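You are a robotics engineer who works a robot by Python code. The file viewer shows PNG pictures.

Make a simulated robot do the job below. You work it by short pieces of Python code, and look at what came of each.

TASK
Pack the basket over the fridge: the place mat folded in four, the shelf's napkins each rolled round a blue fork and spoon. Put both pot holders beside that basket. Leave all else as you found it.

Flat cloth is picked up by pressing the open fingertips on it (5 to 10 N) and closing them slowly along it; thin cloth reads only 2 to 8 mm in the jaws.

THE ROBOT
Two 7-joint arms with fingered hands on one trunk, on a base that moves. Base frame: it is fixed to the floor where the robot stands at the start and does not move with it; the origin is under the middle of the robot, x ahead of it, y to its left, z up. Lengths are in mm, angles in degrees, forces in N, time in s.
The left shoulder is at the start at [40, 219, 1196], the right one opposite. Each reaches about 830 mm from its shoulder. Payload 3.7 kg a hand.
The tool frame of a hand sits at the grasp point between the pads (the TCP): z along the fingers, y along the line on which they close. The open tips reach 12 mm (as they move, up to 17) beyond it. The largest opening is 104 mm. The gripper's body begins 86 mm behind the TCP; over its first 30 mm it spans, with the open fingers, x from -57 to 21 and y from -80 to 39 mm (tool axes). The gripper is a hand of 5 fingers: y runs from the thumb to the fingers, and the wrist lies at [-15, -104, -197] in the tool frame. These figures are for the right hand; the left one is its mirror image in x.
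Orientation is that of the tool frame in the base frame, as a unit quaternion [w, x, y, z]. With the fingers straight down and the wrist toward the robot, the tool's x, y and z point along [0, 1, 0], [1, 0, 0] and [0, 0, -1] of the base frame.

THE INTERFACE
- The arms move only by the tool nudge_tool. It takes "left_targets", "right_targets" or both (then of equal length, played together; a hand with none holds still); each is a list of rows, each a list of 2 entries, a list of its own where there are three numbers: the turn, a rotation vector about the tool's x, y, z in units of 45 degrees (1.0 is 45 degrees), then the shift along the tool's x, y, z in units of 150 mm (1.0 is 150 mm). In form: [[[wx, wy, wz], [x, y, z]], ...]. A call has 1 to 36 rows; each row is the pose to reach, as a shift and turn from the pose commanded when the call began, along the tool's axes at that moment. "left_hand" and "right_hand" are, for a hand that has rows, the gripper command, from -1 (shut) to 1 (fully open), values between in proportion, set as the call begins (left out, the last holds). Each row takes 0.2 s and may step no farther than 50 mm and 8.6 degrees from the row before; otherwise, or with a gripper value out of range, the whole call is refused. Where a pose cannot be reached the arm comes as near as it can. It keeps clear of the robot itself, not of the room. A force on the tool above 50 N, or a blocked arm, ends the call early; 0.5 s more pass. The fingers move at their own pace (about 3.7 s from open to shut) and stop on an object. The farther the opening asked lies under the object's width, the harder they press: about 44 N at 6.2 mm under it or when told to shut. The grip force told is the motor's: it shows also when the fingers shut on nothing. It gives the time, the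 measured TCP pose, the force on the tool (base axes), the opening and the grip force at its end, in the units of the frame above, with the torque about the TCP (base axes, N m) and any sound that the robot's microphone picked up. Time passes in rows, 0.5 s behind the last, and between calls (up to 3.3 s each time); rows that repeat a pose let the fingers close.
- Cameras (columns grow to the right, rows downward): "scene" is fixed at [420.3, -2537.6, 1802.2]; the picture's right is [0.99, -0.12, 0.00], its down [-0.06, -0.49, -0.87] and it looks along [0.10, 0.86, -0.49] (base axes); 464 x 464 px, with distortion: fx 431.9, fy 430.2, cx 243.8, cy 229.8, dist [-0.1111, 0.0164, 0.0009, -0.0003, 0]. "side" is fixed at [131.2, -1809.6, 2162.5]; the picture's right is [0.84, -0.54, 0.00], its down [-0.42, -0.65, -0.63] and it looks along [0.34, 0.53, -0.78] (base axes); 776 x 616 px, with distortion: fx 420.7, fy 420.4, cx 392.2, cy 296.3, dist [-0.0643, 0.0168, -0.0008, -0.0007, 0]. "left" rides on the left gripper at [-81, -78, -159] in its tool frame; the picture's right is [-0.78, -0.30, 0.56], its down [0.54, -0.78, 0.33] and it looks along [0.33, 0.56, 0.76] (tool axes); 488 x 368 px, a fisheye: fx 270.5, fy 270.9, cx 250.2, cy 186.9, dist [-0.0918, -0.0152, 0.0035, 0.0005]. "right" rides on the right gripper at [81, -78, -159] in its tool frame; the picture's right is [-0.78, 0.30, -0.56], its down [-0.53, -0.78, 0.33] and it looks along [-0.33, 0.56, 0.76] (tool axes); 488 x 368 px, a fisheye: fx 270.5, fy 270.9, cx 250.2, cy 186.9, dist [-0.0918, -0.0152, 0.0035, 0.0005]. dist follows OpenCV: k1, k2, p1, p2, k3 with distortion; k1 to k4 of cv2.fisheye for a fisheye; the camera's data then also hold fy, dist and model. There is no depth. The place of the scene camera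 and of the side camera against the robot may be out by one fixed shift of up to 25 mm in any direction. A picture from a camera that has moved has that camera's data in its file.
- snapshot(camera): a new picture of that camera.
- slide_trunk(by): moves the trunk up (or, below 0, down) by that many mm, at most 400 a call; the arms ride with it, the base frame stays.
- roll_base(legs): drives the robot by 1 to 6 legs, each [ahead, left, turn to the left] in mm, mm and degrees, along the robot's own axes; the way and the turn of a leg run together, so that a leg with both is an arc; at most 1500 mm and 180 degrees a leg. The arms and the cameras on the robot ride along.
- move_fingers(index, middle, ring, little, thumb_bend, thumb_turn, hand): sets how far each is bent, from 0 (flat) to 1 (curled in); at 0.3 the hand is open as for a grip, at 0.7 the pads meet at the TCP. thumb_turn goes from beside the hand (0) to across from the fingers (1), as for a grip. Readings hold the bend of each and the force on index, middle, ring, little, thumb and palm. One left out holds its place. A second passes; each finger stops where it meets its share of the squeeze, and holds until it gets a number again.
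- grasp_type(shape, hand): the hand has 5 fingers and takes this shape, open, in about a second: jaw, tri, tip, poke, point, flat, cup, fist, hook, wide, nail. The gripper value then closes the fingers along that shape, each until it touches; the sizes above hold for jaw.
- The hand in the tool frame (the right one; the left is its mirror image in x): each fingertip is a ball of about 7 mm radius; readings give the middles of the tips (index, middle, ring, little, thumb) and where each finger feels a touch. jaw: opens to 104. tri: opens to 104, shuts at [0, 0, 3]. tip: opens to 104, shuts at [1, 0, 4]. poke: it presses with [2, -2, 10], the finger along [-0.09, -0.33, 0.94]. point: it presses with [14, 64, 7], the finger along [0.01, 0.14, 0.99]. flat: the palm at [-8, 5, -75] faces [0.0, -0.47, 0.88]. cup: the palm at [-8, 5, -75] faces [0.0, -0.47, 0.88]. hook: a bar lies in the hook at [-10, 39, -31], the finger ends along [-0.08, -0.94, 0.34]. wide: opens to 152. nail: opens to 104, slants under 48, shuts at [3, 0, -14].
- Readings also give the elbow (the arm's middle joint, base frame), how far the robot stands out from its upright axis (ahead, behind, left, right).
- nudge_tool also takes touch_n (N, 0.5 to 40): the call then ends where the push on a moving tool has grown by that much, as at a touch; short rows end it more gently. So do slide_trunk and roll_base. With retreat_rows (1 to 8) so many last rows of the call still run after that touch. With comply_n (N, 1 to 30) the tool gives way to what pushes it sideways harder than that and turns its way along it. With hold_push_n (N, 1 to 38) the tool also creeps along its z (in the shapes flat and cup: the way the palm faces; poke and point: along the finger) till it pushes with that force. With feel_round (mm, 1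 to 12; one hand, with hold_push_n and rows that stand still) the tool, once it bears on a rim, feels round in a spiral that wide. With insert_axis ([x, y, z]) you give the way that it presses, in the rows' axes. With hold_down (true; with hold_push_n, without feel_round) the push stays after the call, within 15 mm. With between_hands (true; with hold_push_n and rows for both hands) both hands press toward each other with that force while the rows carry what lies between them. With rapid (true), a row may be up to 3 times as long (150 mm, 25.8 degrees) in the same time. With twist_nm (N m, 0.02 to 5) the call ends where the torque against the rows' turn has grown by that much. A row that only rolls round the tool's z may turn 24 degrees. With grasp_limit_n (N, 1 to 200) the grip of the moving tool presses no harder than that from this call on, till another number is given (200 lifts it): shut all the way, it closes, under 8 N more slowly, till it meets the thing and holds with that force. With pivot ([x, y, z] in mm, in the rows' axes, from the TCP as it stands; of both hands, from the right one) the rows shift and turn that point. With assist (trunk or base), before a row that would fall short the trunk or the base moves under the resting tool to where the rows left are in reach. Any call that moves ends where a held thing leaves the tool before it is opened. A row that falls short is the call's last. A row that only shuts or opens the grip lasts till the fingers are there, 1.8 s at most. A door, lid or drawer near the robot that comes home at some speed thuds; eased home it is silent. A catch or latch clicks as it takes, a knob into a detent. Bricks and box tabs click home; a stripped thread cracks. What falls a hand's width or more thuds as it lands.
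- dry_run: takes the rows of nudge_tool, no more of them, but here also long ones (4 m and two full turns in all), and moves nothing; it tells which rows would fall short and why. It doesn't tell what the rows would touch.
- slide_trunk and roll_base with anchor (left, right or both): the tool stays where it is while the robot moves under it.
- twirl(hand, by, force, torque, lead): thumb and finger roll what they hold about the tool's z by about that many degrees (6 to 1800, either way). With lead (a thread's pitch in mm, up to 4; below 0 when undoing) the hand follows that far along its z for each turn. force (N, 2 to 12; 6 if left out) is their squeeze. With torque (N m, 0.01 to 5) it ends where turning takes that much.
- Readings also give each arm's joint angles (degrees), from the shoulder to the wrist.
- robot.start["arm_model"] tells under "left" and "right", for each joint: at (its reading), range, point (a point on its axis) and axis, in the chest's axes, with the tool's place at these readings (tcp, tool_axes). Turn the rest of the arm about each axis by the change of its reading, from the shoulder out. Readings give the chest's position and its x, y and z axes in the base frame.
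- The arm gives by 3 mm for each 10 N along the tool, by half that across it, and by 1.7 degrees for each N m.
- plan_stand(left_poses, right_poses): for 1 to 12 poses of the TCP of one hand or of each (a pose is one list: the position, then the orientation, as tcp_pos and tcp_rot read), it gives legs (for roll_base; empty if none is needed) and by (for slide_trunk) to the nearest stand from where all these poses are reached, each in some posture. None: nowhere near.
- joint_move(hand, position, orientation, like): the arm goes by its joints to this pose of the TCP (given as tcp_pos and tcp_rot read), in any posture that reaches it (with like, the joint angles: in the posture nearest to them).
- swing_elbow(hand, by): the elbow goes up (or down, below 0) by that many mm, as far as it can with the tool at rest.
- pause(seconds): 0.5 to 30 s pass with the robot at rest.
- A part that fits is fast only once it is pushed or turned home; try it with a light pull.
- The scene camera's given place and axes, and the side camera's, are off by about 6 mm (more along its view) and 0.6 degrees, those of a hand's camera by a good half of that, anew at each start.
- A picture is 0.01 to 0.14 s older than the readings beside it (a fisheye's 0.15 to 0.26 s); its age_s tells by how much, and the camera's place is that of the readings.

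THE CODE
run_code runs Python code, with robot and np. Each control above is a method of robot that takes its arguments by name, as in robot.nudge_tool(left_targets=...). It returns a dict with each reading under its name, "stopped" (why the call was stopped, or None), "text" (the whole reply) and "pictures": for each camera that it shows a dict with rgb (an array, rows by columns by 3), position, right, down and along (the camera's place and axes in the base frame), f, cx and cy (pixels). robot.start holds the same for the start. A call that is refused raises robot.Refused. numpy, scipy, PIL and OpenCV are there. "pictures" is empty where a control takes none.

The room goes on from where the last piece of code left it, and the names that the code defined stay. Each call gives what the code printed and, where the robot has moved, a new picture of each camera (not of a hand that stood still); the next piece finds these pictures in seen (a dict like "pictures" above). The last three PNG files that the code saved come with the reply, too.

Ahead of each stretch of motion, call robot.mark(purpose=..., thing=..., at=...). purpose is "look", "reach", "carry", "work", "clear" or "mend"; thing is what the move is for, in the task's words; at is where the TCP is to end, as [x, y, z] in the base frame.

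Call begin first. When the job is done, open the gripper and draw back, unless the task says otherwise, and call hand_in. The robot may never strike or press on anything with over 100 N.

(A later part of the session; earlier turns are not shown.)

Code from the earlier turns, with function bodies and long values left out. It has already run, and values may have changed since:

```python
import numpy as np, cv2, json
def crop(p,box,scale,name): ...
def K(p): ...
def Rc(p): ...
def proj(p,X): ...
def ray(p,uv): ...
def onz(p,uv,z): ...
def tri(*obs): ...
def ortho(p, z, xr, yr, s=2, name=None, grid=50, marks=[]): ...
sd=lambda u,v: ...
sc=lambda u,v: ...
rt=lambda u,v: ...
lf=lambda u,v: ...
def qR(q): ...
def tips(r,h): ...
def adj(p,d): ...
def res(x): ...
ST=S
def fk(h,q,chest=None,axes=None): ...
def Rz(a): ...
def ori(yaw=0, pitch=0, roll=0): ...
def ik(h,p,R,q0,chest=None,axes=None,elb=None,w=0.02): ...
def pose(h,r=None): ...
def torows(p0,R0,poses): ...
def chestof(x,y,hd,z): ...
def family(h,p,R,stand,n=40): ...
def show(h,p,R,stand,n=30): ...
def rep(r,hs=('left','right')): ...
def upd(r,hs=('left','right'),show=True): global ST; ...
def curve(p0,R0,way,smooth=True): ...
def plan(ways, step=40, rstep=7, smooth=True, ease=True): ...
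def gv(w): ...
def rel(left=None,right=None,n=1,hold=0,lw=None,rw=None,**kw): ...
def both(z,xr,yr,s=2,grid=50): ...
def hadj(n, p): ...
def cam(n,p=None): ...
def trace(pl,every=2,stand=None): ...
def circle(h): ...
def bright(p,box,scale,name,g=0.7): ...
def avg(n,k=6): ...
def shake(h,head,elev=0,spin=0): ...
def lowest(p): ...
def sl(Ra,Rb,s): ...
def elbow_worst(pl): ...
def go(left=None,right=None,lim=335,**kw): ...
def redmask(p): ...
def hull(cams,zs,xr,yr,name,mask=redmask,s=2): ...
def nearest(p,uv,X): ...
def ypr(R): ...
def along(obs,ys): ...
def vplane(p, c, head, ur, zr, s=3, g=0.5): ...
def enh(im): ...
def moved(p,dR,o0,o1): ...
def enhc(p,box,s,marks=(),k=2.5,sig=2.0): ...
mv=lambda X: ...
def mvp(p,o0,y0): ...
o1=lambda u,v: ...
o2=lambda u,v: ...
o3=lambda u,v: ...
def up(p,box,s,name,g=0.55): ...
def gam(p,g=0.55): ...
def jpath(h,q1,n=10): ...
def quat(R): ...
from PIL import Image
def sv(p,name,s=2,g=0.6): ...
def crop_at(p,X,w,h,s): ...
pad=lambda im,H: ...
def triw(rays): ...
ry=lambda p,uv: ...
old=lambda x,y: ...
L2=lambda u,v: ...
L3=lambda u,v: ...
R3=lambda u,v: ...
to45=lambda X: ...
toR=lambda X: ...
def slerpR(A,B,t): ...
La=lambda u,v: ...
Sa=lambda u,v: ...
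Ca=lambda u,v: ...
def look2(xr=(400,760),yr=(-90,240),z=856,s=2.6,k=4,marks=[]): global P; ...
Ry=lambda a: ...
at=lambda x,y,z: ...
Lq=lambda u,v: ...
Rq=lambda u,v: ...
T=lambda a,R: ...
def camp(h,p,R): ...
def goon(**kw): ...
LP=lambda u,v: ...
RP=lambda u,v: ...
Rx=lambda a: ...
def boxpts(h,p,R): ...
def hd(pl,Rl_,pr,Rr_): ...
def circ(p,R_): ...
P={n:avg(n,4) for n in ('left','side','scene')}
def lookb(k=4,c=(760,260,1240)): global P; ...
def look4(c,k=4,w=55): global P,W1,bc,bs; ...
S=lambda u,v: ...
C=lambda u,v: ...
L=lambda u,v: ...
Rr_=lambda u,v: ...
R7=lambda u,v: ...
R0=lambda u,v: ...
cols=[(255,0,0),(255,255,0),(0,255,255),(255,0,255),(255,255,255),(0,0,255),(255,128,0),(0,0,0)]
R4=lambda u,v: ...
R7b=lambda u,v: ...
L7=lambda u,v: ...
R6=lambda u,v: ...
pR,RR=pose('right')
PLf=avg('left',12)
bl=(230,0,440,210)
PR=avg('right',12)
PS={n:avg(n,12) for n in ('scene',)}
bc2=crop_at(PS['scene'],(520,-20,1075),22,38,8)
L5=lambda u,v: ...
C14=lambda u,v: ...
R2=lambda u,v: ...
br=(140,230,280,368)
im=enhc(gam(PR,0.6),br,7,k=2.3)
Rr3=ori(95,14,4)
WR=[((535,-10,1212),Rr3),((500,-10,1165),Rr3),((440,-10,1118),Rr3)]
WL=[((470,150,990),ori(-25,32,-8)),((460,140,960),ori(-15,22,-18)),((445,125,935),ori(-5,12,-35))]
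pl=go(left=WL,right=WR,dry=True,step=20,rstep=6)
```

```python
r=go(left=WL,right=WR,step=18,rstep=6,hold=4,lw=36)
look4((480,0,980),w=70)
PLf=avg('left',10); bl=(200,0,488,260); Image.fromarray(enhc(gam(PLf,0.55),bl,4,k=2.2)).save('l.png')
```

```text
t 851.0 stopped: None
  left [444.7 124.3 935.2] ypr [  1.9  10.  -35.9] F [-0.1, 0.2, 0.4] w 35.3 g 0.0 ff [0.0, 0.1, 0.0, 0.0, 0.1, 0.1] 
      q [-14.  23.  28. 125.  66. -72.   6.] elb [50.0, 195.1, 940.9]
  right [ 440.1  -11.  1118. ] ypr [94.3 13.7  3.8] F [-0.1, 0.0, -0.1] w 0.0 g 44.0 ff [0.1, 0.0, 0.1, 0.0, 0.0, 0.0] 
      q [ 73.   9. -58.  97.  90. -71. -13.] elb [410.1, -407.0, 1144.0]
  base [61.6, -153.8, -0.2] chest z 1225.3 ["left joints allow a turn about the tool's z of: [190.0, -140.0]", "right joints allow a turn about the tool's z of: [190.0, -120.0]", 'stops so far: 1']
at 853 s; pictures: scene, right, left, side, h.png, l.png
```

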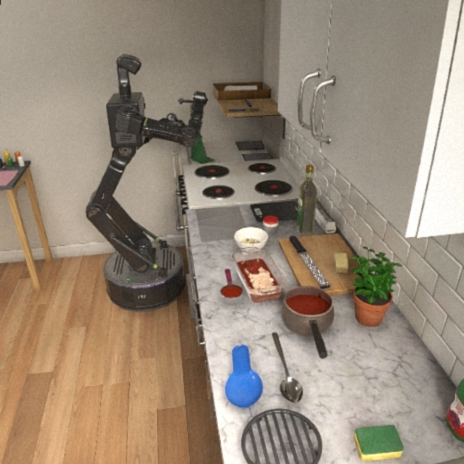

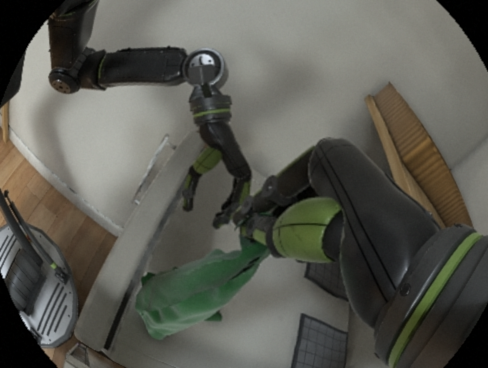

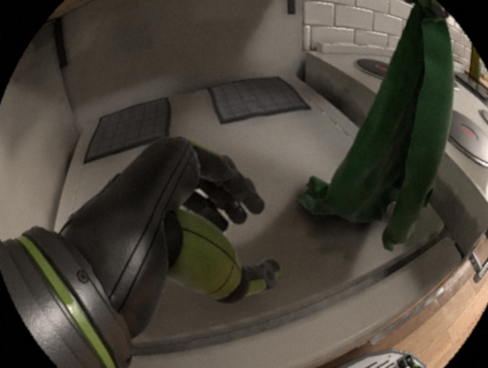

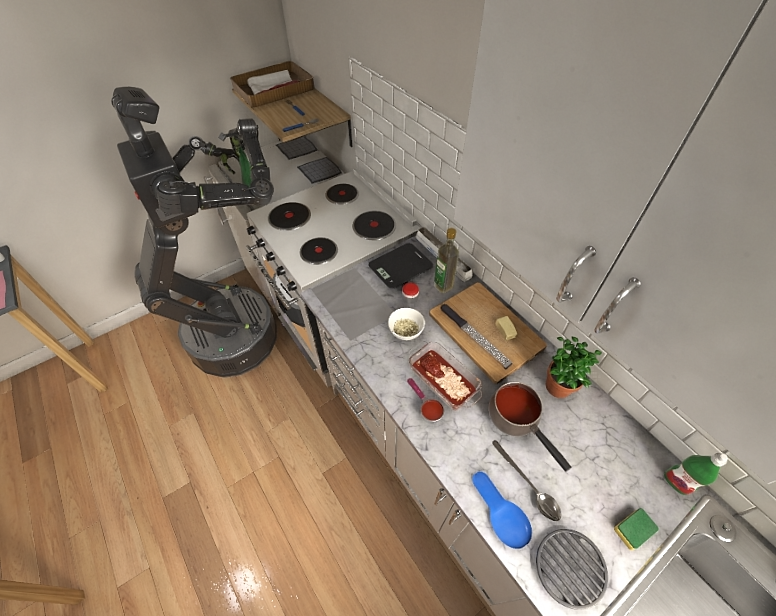

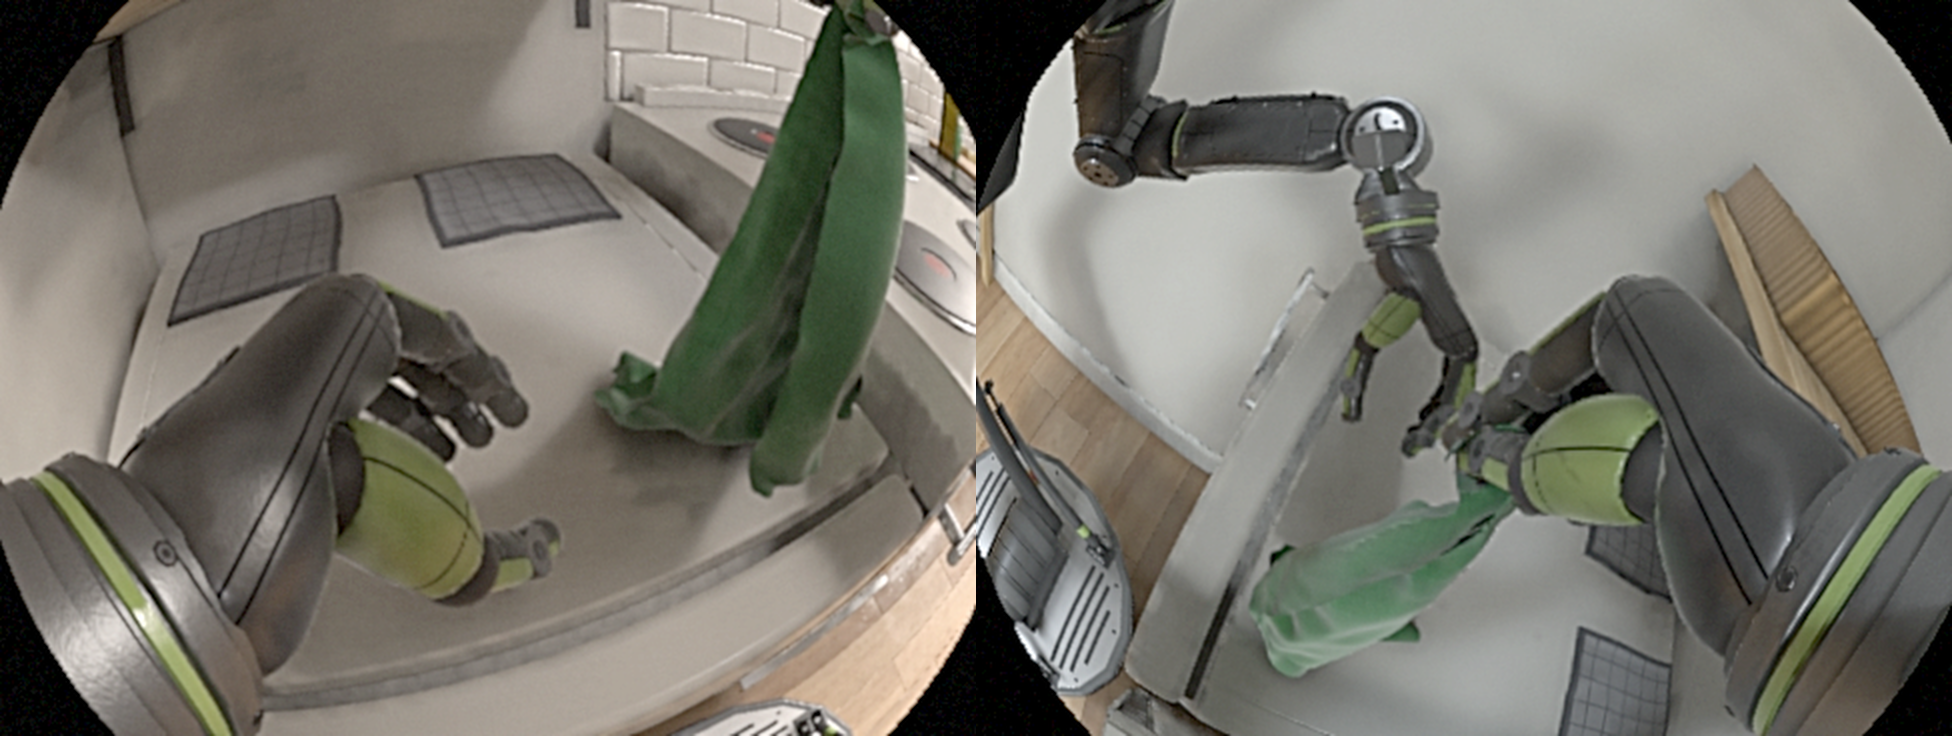

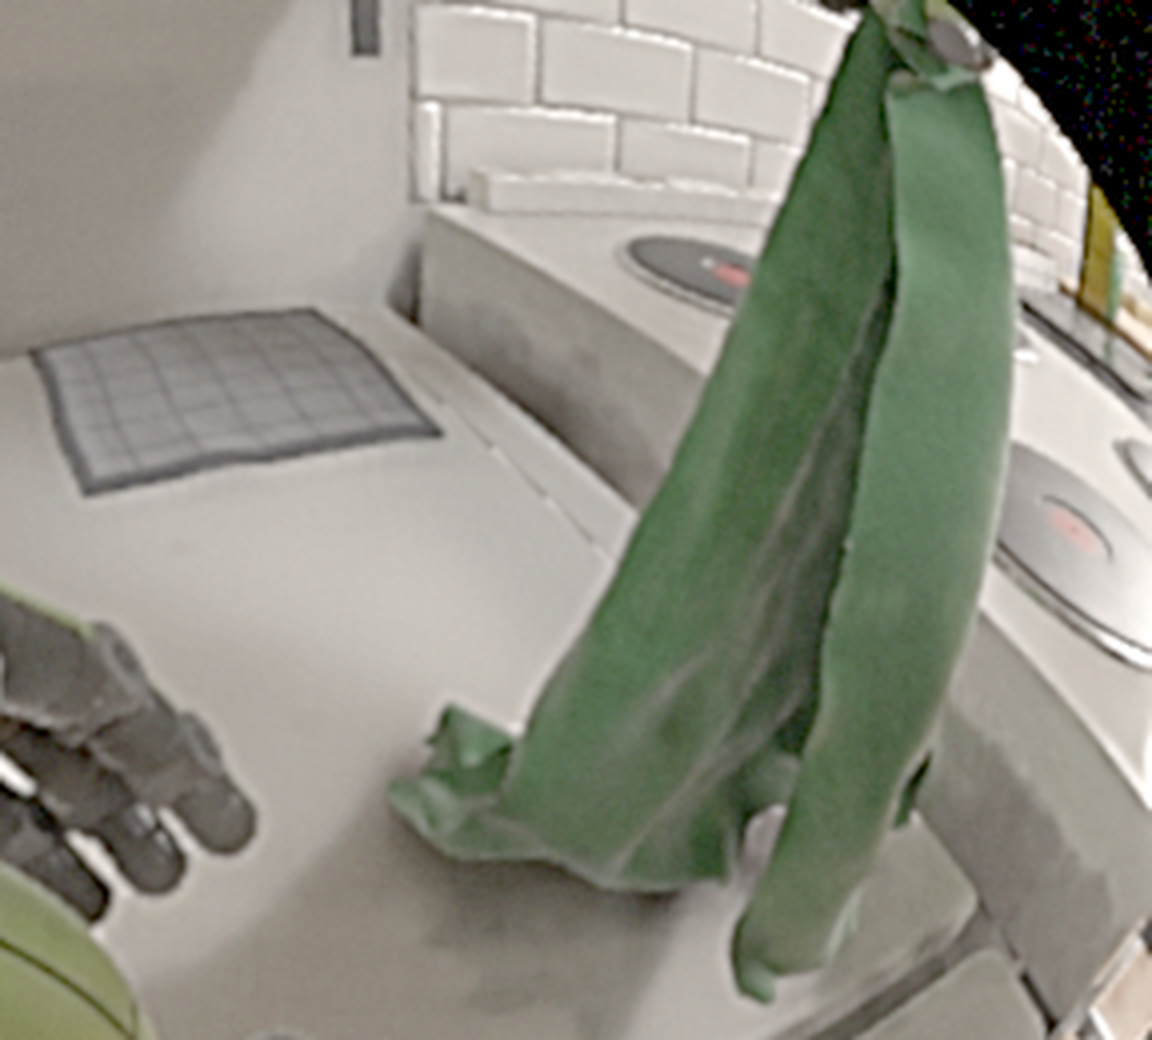

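```python
PR=avg('right',10)
L4=lambda u,v:(PLf,(bl[0]+u/4-.5,bl[1]+v/4-.5))
br=(115,235,255,365); im=enhc(gam(PR,0.6),br,7,k=2.3)
for k_,(u,v) in enumerate([(768,1000),(735,945),(805,760),(845,545),(820,970),(870,860),(725,880)]):
    o,d=ry(*L4(u,v)); X=o+np.arange(200,340,10)[:,None]*d; uv=(proj(PR,X)-br[:2]+.5)*7
    for i,w in enumerate(uv): cv2.circle(im,(int(w[0]),int(w[1])),2 if i%5 else 4,cols[k_],-1)
    print(k_,X[0].round(),X[5].round(),X[10].round())
Image.fromarray(im).save('r.png'); print(PLf['position'],PR['position'])
```

```text
0 [395.  34. 942.] [410.   6. 903.] [424. -23. 865.]
1 [407.  37. 945.] [425.   9. 907.] [442. -19. 870.]
2 [424.  18. 971.] [445. -14. 940.] [467. -47. 908.]
3 [ 442.    5. 1004.] [468. -31. 981.] [495. -67. 958.]
4 [393.  25. 948.] [408.  -6. 911.] [422. -37. 875.]
5 [403.  13. 964.] [419. -21. 931.] [436. -55. 898.]
6 [417.  35. 951.] [437.   7. 915.] [458. -21. 879.]
[ 336.3  148.1 1095. ] [ 378.9 -130.7 1258.2]
at 853 s; pictures: r.png
```

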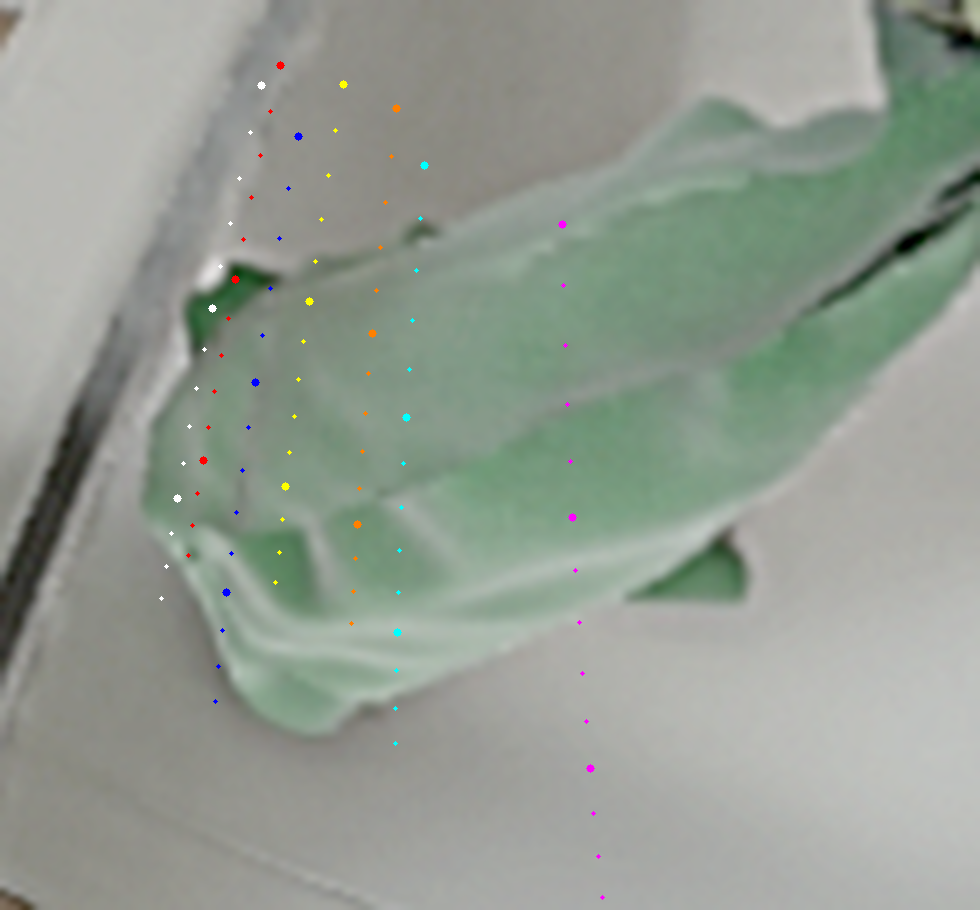

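```python
robot.mark(purpose='reach',thing='green napkin second corner',at=[421,-6,924])
Rg=ori(-3,-3,-60)
WL=[((424,55,932),Rg),((421,-6,924),Rg)]
pl=go(left=WL,dry=True,step=16,rstep=5); print([int(hd(a[0],a[1],*pose('right'))) for a in pl['left']]); trace(pl,3)
r=go(left=WL,step=16,rstep=5,hold=2,lw=38)
print(tips(ST,'left').round())
PLf=avg('left',10); bl=(170,90,400,330); Image.fromarray(enhc(gam(PLf,0.55),bl,4,k=2.2,marks=[pose('left')[0]])).save('l.png')
PR=avg('right',10); br=(90,190,270,365); Image.fromarray(enhc(gam(PR,0.6),br,5,k=2.3,marks=[pose('left')[0]])).save('r.png')
```

```text
11 rows: every row is in reach
[142, 144, 145, 146, 146, 146, 139, 129, 119, 108, 103]
l [442. 119. 935.] [-14.  23.  28. 124.  67. -73.   7.] 0.0 E [ 52. 196. 940.] W [ 313.  249. 1064.]
l [430.  86. 934.] [-12.  21.  26. 120.  76. -77.   9.] 0.0 E [ 59. 190. 936.] W [ 325.  250. 1044.]
l [423.  47. 931.] [-11.  19.  22. 117.  81. -79.  12.] 0.0 E [ 66. 175. 929.] W [ 339.  234. 1020.]
l [421.   1. 925.] [-12.  14.  16. 120.  74. -76.  15.] 0.0 E [ 61. 150. 922.] W [ 337.  189. 1013.]
l [421.  -6. 924.] [-12.  14.  15. 121.  73. -75.  15.] 0.0 E [ 60. 146. 921.] W [ 337.  182. 1012.]
t 855.7 stopped: None
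  left [420.9  -5.8 923.6] ypr [ -5.8  -1.8 -60. ] F [-0.2, 0.8, 0.5] w 37.2 g 0.0 ff [0.0, 0.0, 0.1, 0.0, 0.0, 0.1] 
      q [-12.  14.  15. 121.  73. -75.  15.] elb [59.0, 148.0, 922.2]
  base [61.6, -153.8, -0.2] chest z 1224.4 ["left joints allow a turn about the tool's z of: [190.0, -150.0]", 'stops so far: 1']
[[446. -15. 926.]
 [446.  -6. 911.]
 [447.   4. 899.]
 [451.  22. 892.]
 [394.  -5. 923.]]
at 856 s; pictures: scene, left, side, l.png, r.png
```

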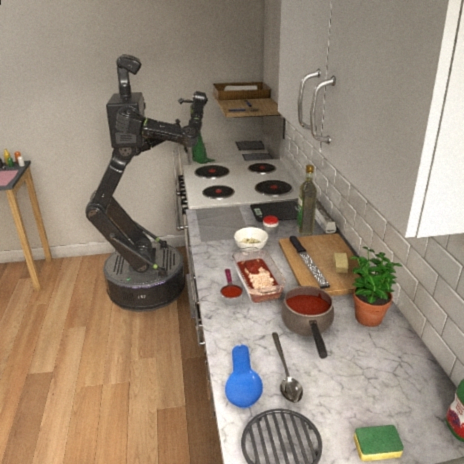

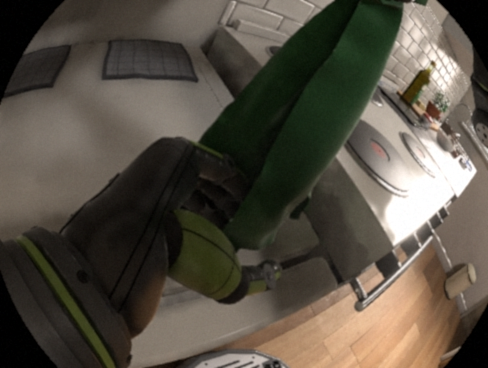

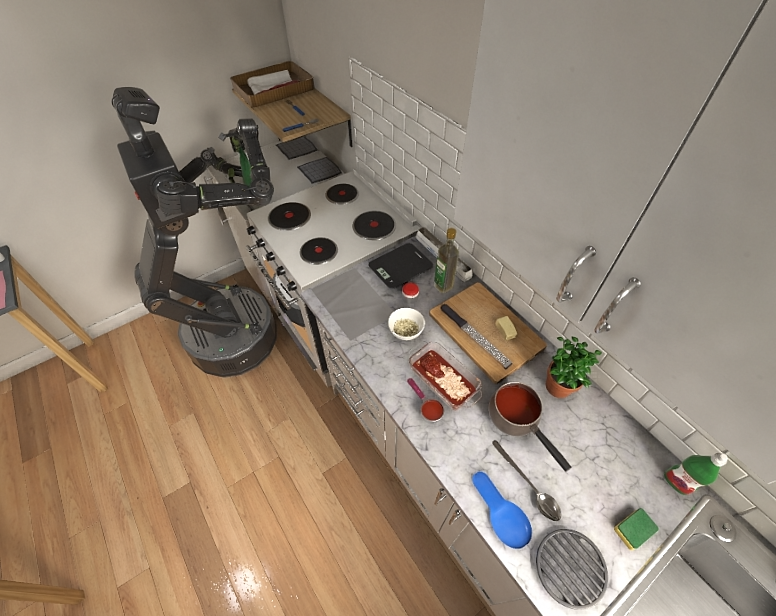

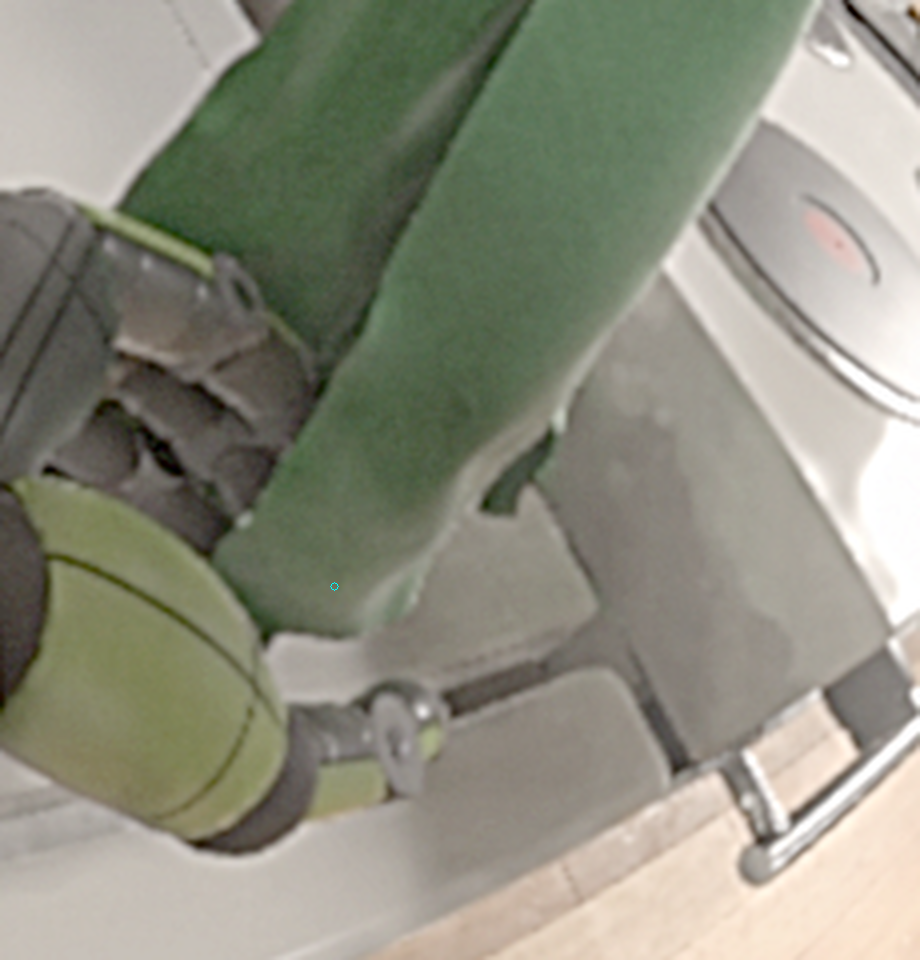

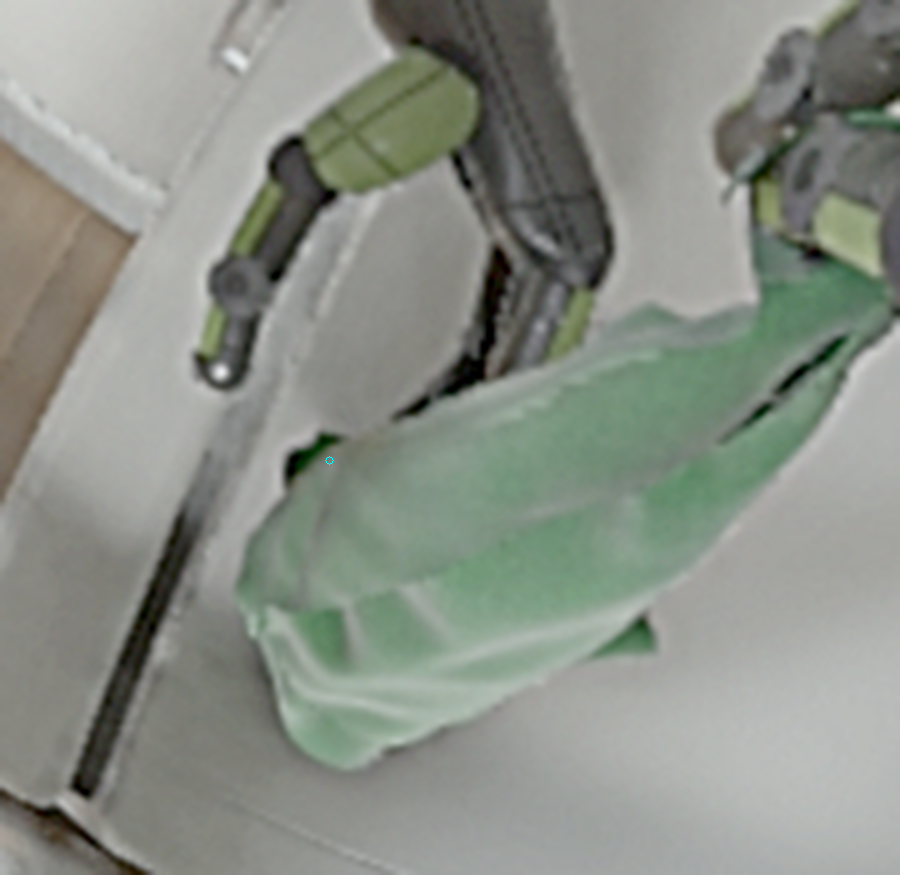

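```python
print((proj(PR,tips(ST,'left')[4])[0]-br[:2]+.5)*5)
PL0=P['left']
O=lambda u,v:(PL0,(200+u/4-.5,v/4-.5)); N=lambda u,v:(PLf,(170+u/4-.5,90+v/4-.5))
for n,(a,b) in dict(bend=((735,945),(215,555)),bot=((820,970),(360,636)),far=((905,825),(510,515)),kink=((803,765),(365,335)),top=((888,95),None)).items():
    if b: print(n,tri(O(*a),N(*b)))
```

```text
[243.8 402.7]
bend (array([427.3,  12.6, 916.1]), [6.3, 6.3])
bot (array([434.1, -57.8, 849.5]), [2.4, 2.4])
far (array([446.8, -90.1, 886.6]), [0.4, 0.4])
kink (array([423.1,  21.5, 981.7]), [7.8, 7.8])
at 856 s; pictures: none, as the robot has not moved
```

```python
r=rel(left=(0,0,0),hold=7,lw=0,grasp_limit_n=200)
print(r['left_fingertips'], np.linalg.norm(pose('left')[0]-pose('right')[0]))
PLf=avg('left',10); bl=(170,90,400,330); Image.fromarray(enhc(gam(PLf,0.55),bl,4,k=2.2,marks=[pose('left')[0]])).save('l.png')
PR=avg('right',10); br=(90,190,270,365); Image.fromarray(enhc(gam(PR,0.6),br,5,k=2.3,marks=[pose('left')[0]])).save('r.png')
```

```text
t 858.5 stopped: None
  left [421.   -5.5 923.7] ypr [ -5.8  -1.9 -59.9] F [0.0, 0.7, 0.7] w 0.0 g 44.0 ff [0.0, 0.0, 0.0, 0.0, 0.1, 0.1] 
      q [-12.  14.  15. 121.  73. -75.  16.] elb [60.1, 148.2, 921.9]
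  base [61.6, -153.8, -0.2] chest z 1224.4 ["left joints allow a turn about the tool's z of: [190.0, -150.0]", 'stops so far: 1']
[[-6.8, 2.8, 4.4], [12.0, 0.5, 3.9], [27.0, -0.1, 0.0], [43.1, 0.8, -12.3], [2.2, -3.1, 1.8]] 195.1166061615463
at 859 s; pictures: scene, left, side, l.png, r.png
```

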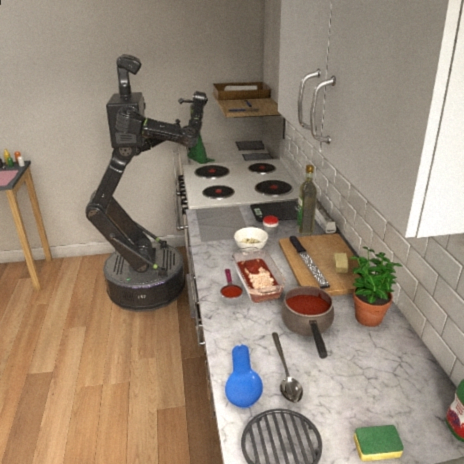

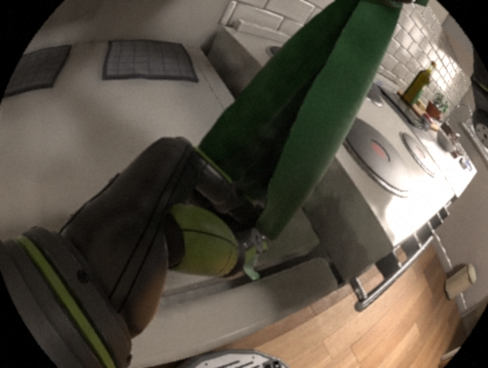

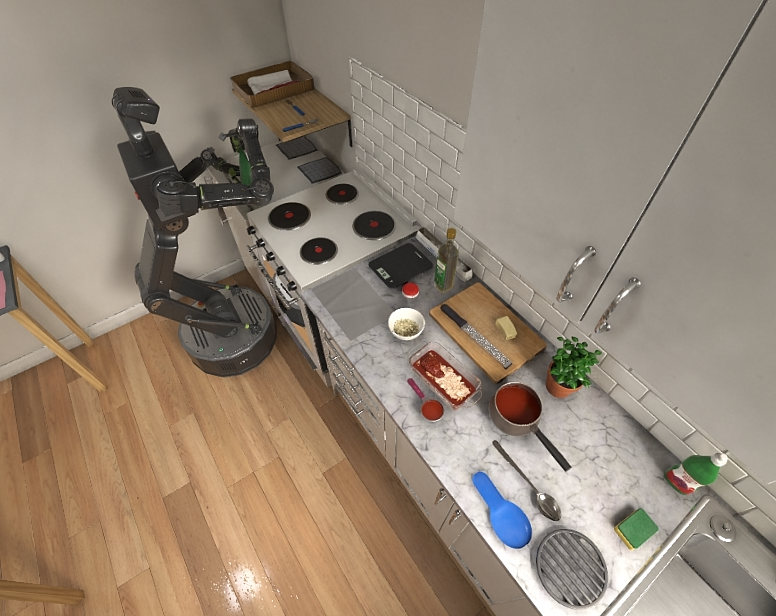

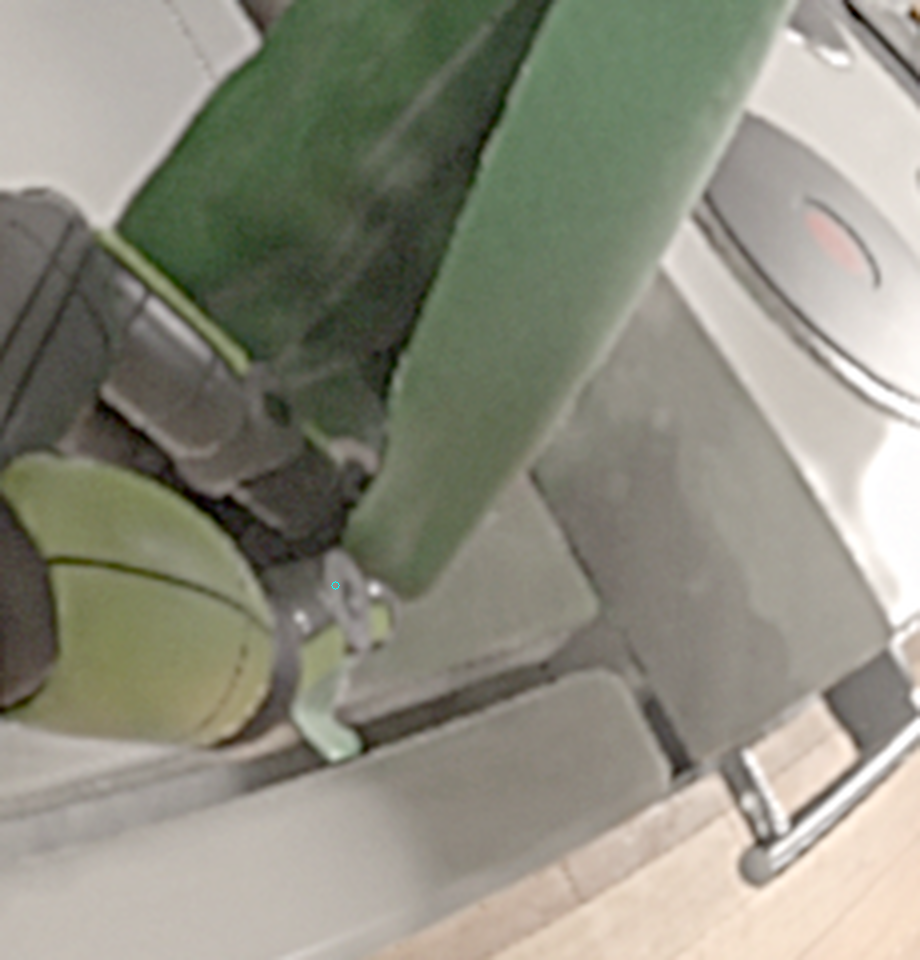

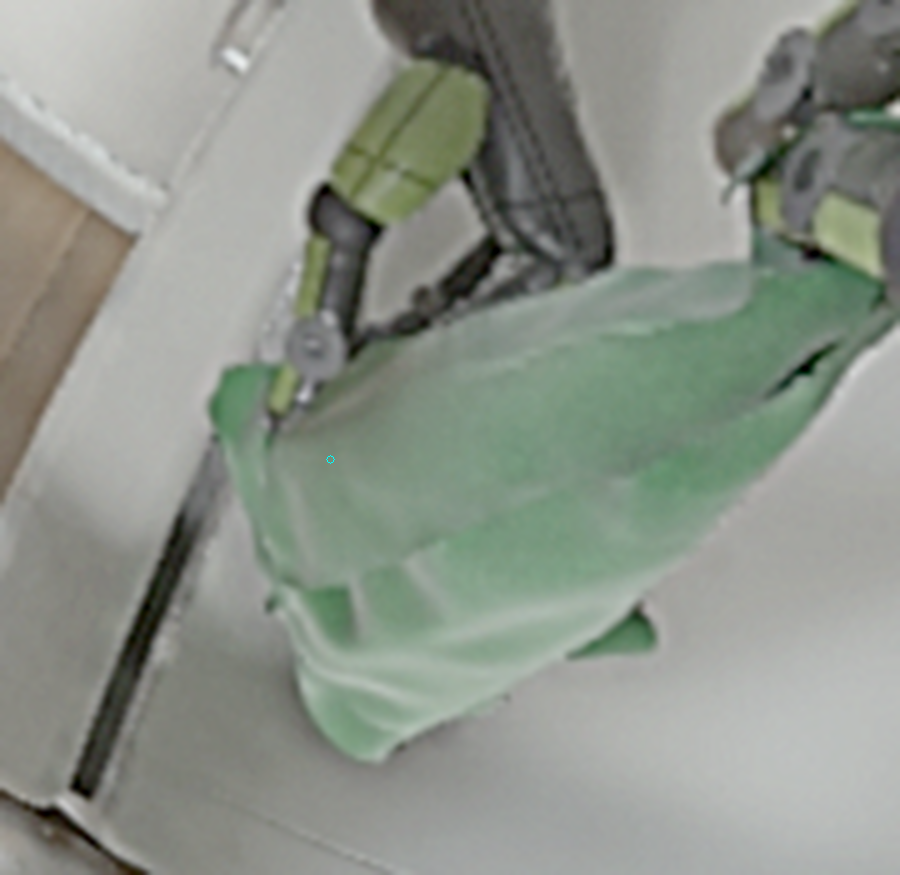

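```python
robot.mark(purpose='work',thing='green napkin',at=[450,170,1130])
WL=[((430,70,965),ori(-3,8,-52)),((445,135,1045),ori(-3,18,-42)),((450,168,1128),ori(-3,26,-35))]
WR=[((442,-12,1122),Rr3),((446,-16,1128),ori(90,12,-2)),((450,-18,1134),ori(88,10,-6))]
pl=go(left=WL,right=WR,dry=True,step=22,rstep=6); print([int(hd(a[0],a[1],b[0],b[1])) for a,b in zip(pl['left'],pl['right'])]); print([int(np.linalg.norm(a[0]-b[0])) for a,b in zip(pl['left'],pl['right'])]); trace({'left':pl['left']},2); print(elbow_worst(pl))
```

```text
14 rows: every row is in reach
[107, 118, 126, 133, 139, 144, 149, 154, 155, 155, 154, 152, 150, 149]
[192, 187, 182, 179, 176, 173, 171, 171, 171, 173, 175, 179, 183, 186]
l [422.   5. 927.] [-12.  15.  16. 122.  73. -75.  15.] 0.0 E [ 59. 153. 922.] W [ 334.  189. 1019.]
l [426.  43. 946.] [-13.  17.  22. 125.  73. -75.  16.] 0.0 E [ 53. 166. 928.] W [ 318.  214. 1043.]
l [431.  78. 972.] [-13.  19.  28. 128.  73. -75.  18.] 0.0 E [ 53. 180. 932.] W [ 305.  233. 1072.]
l [ 438.  107. 1003.] [-11.  23.  33. 131.  73. -76.  20.] 0.0 E [ 63. 199. 939.] W [ 299.  248. 1107.]
l [ 444.  131. 1038.] [ -9.  27.  36. 133.  72. -77.  24.] 0.0 E [ 77. 220. 948.] W [ 292.  257. 1144.]
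l [ 448.  151. 1077.] [ -6.  31.  40. 135.  72. -79.  27.] 0.0 E [ 92. 241. 960.] W [ 285.  263. 1180.]
l [ 450.  165. 1118.] [ -2.  36.  43. 136.  72. -81.  31.] 0.0 E [110. 264. 976.] W [ 277.  265. 1218.]
l [ 450.  168. 1128.] [ -1.  38.  43. 137.  72. -81.  32.] 0.0 E [114. 270. 981.] W [ 274.  265. 1227.]
276.0878326100983
at 859 s; pictures: scene, side
```

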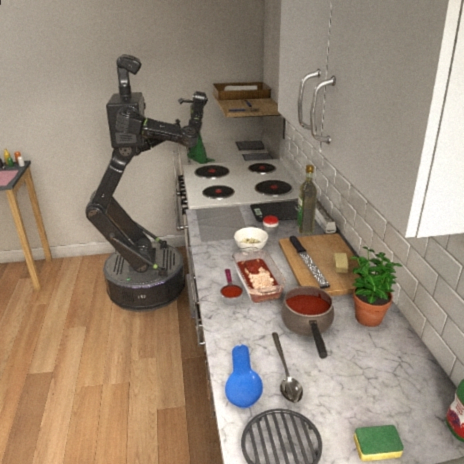

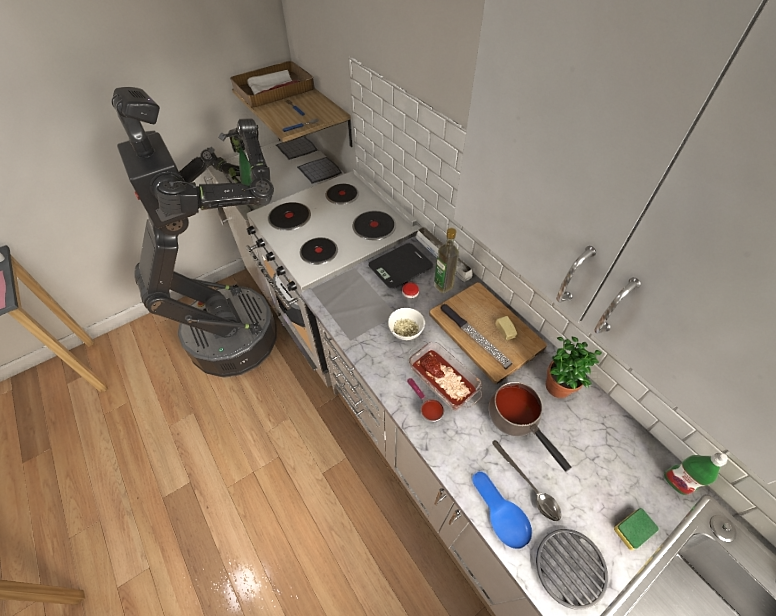

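```python
r=go(left=WL,right=WR,step=22,rstep=6,hold=4)
look4((450,70,1010),w=70)
PLf=avg('left',10); Image.fromarray(enhc(gam(PLf,0.6),(150,60,488,368),3,k=2.0)).save('l.png')
```

```text
t 862.2 stopped: None
  left [ 448.4  167.1 1127.6] ypr [ 12.6  21.1 -38. ] F [0.3, -3.5, 0.1] w 0.0 g 44.4 ff [0.0, 0.0, 0.0, 0.0, 0.0, 0.0] 
      q [ -2.  38.  44. 138.  73. -81.  32.] elb [109.9, 269.0, 983.1]
  right [ 449.9  -16.8 1134.3] ypr [88.9 10.2 -5.9] F [-0.2, 3.4, 0.4] w 0.0 g 44.2 ff [0.0, 0.0, 0.0, 0.0, 0.0, 0.0] 
      q [ 78.  10. -61. 104.  79. -72.  -2.] elb [415.0, -414.2, 1172.0]
  base [61.6, -153.8, -0.2] chest z 1225.0 ["left joints allow a turn about the tool's z of: [210.0, -120.0]", "right joints allow a turn about the tool's z of: [170.0, -140.0]", 'stops so far: 1']
at 865 s; pictures: scene, right, left, side, h.png, l.png
```

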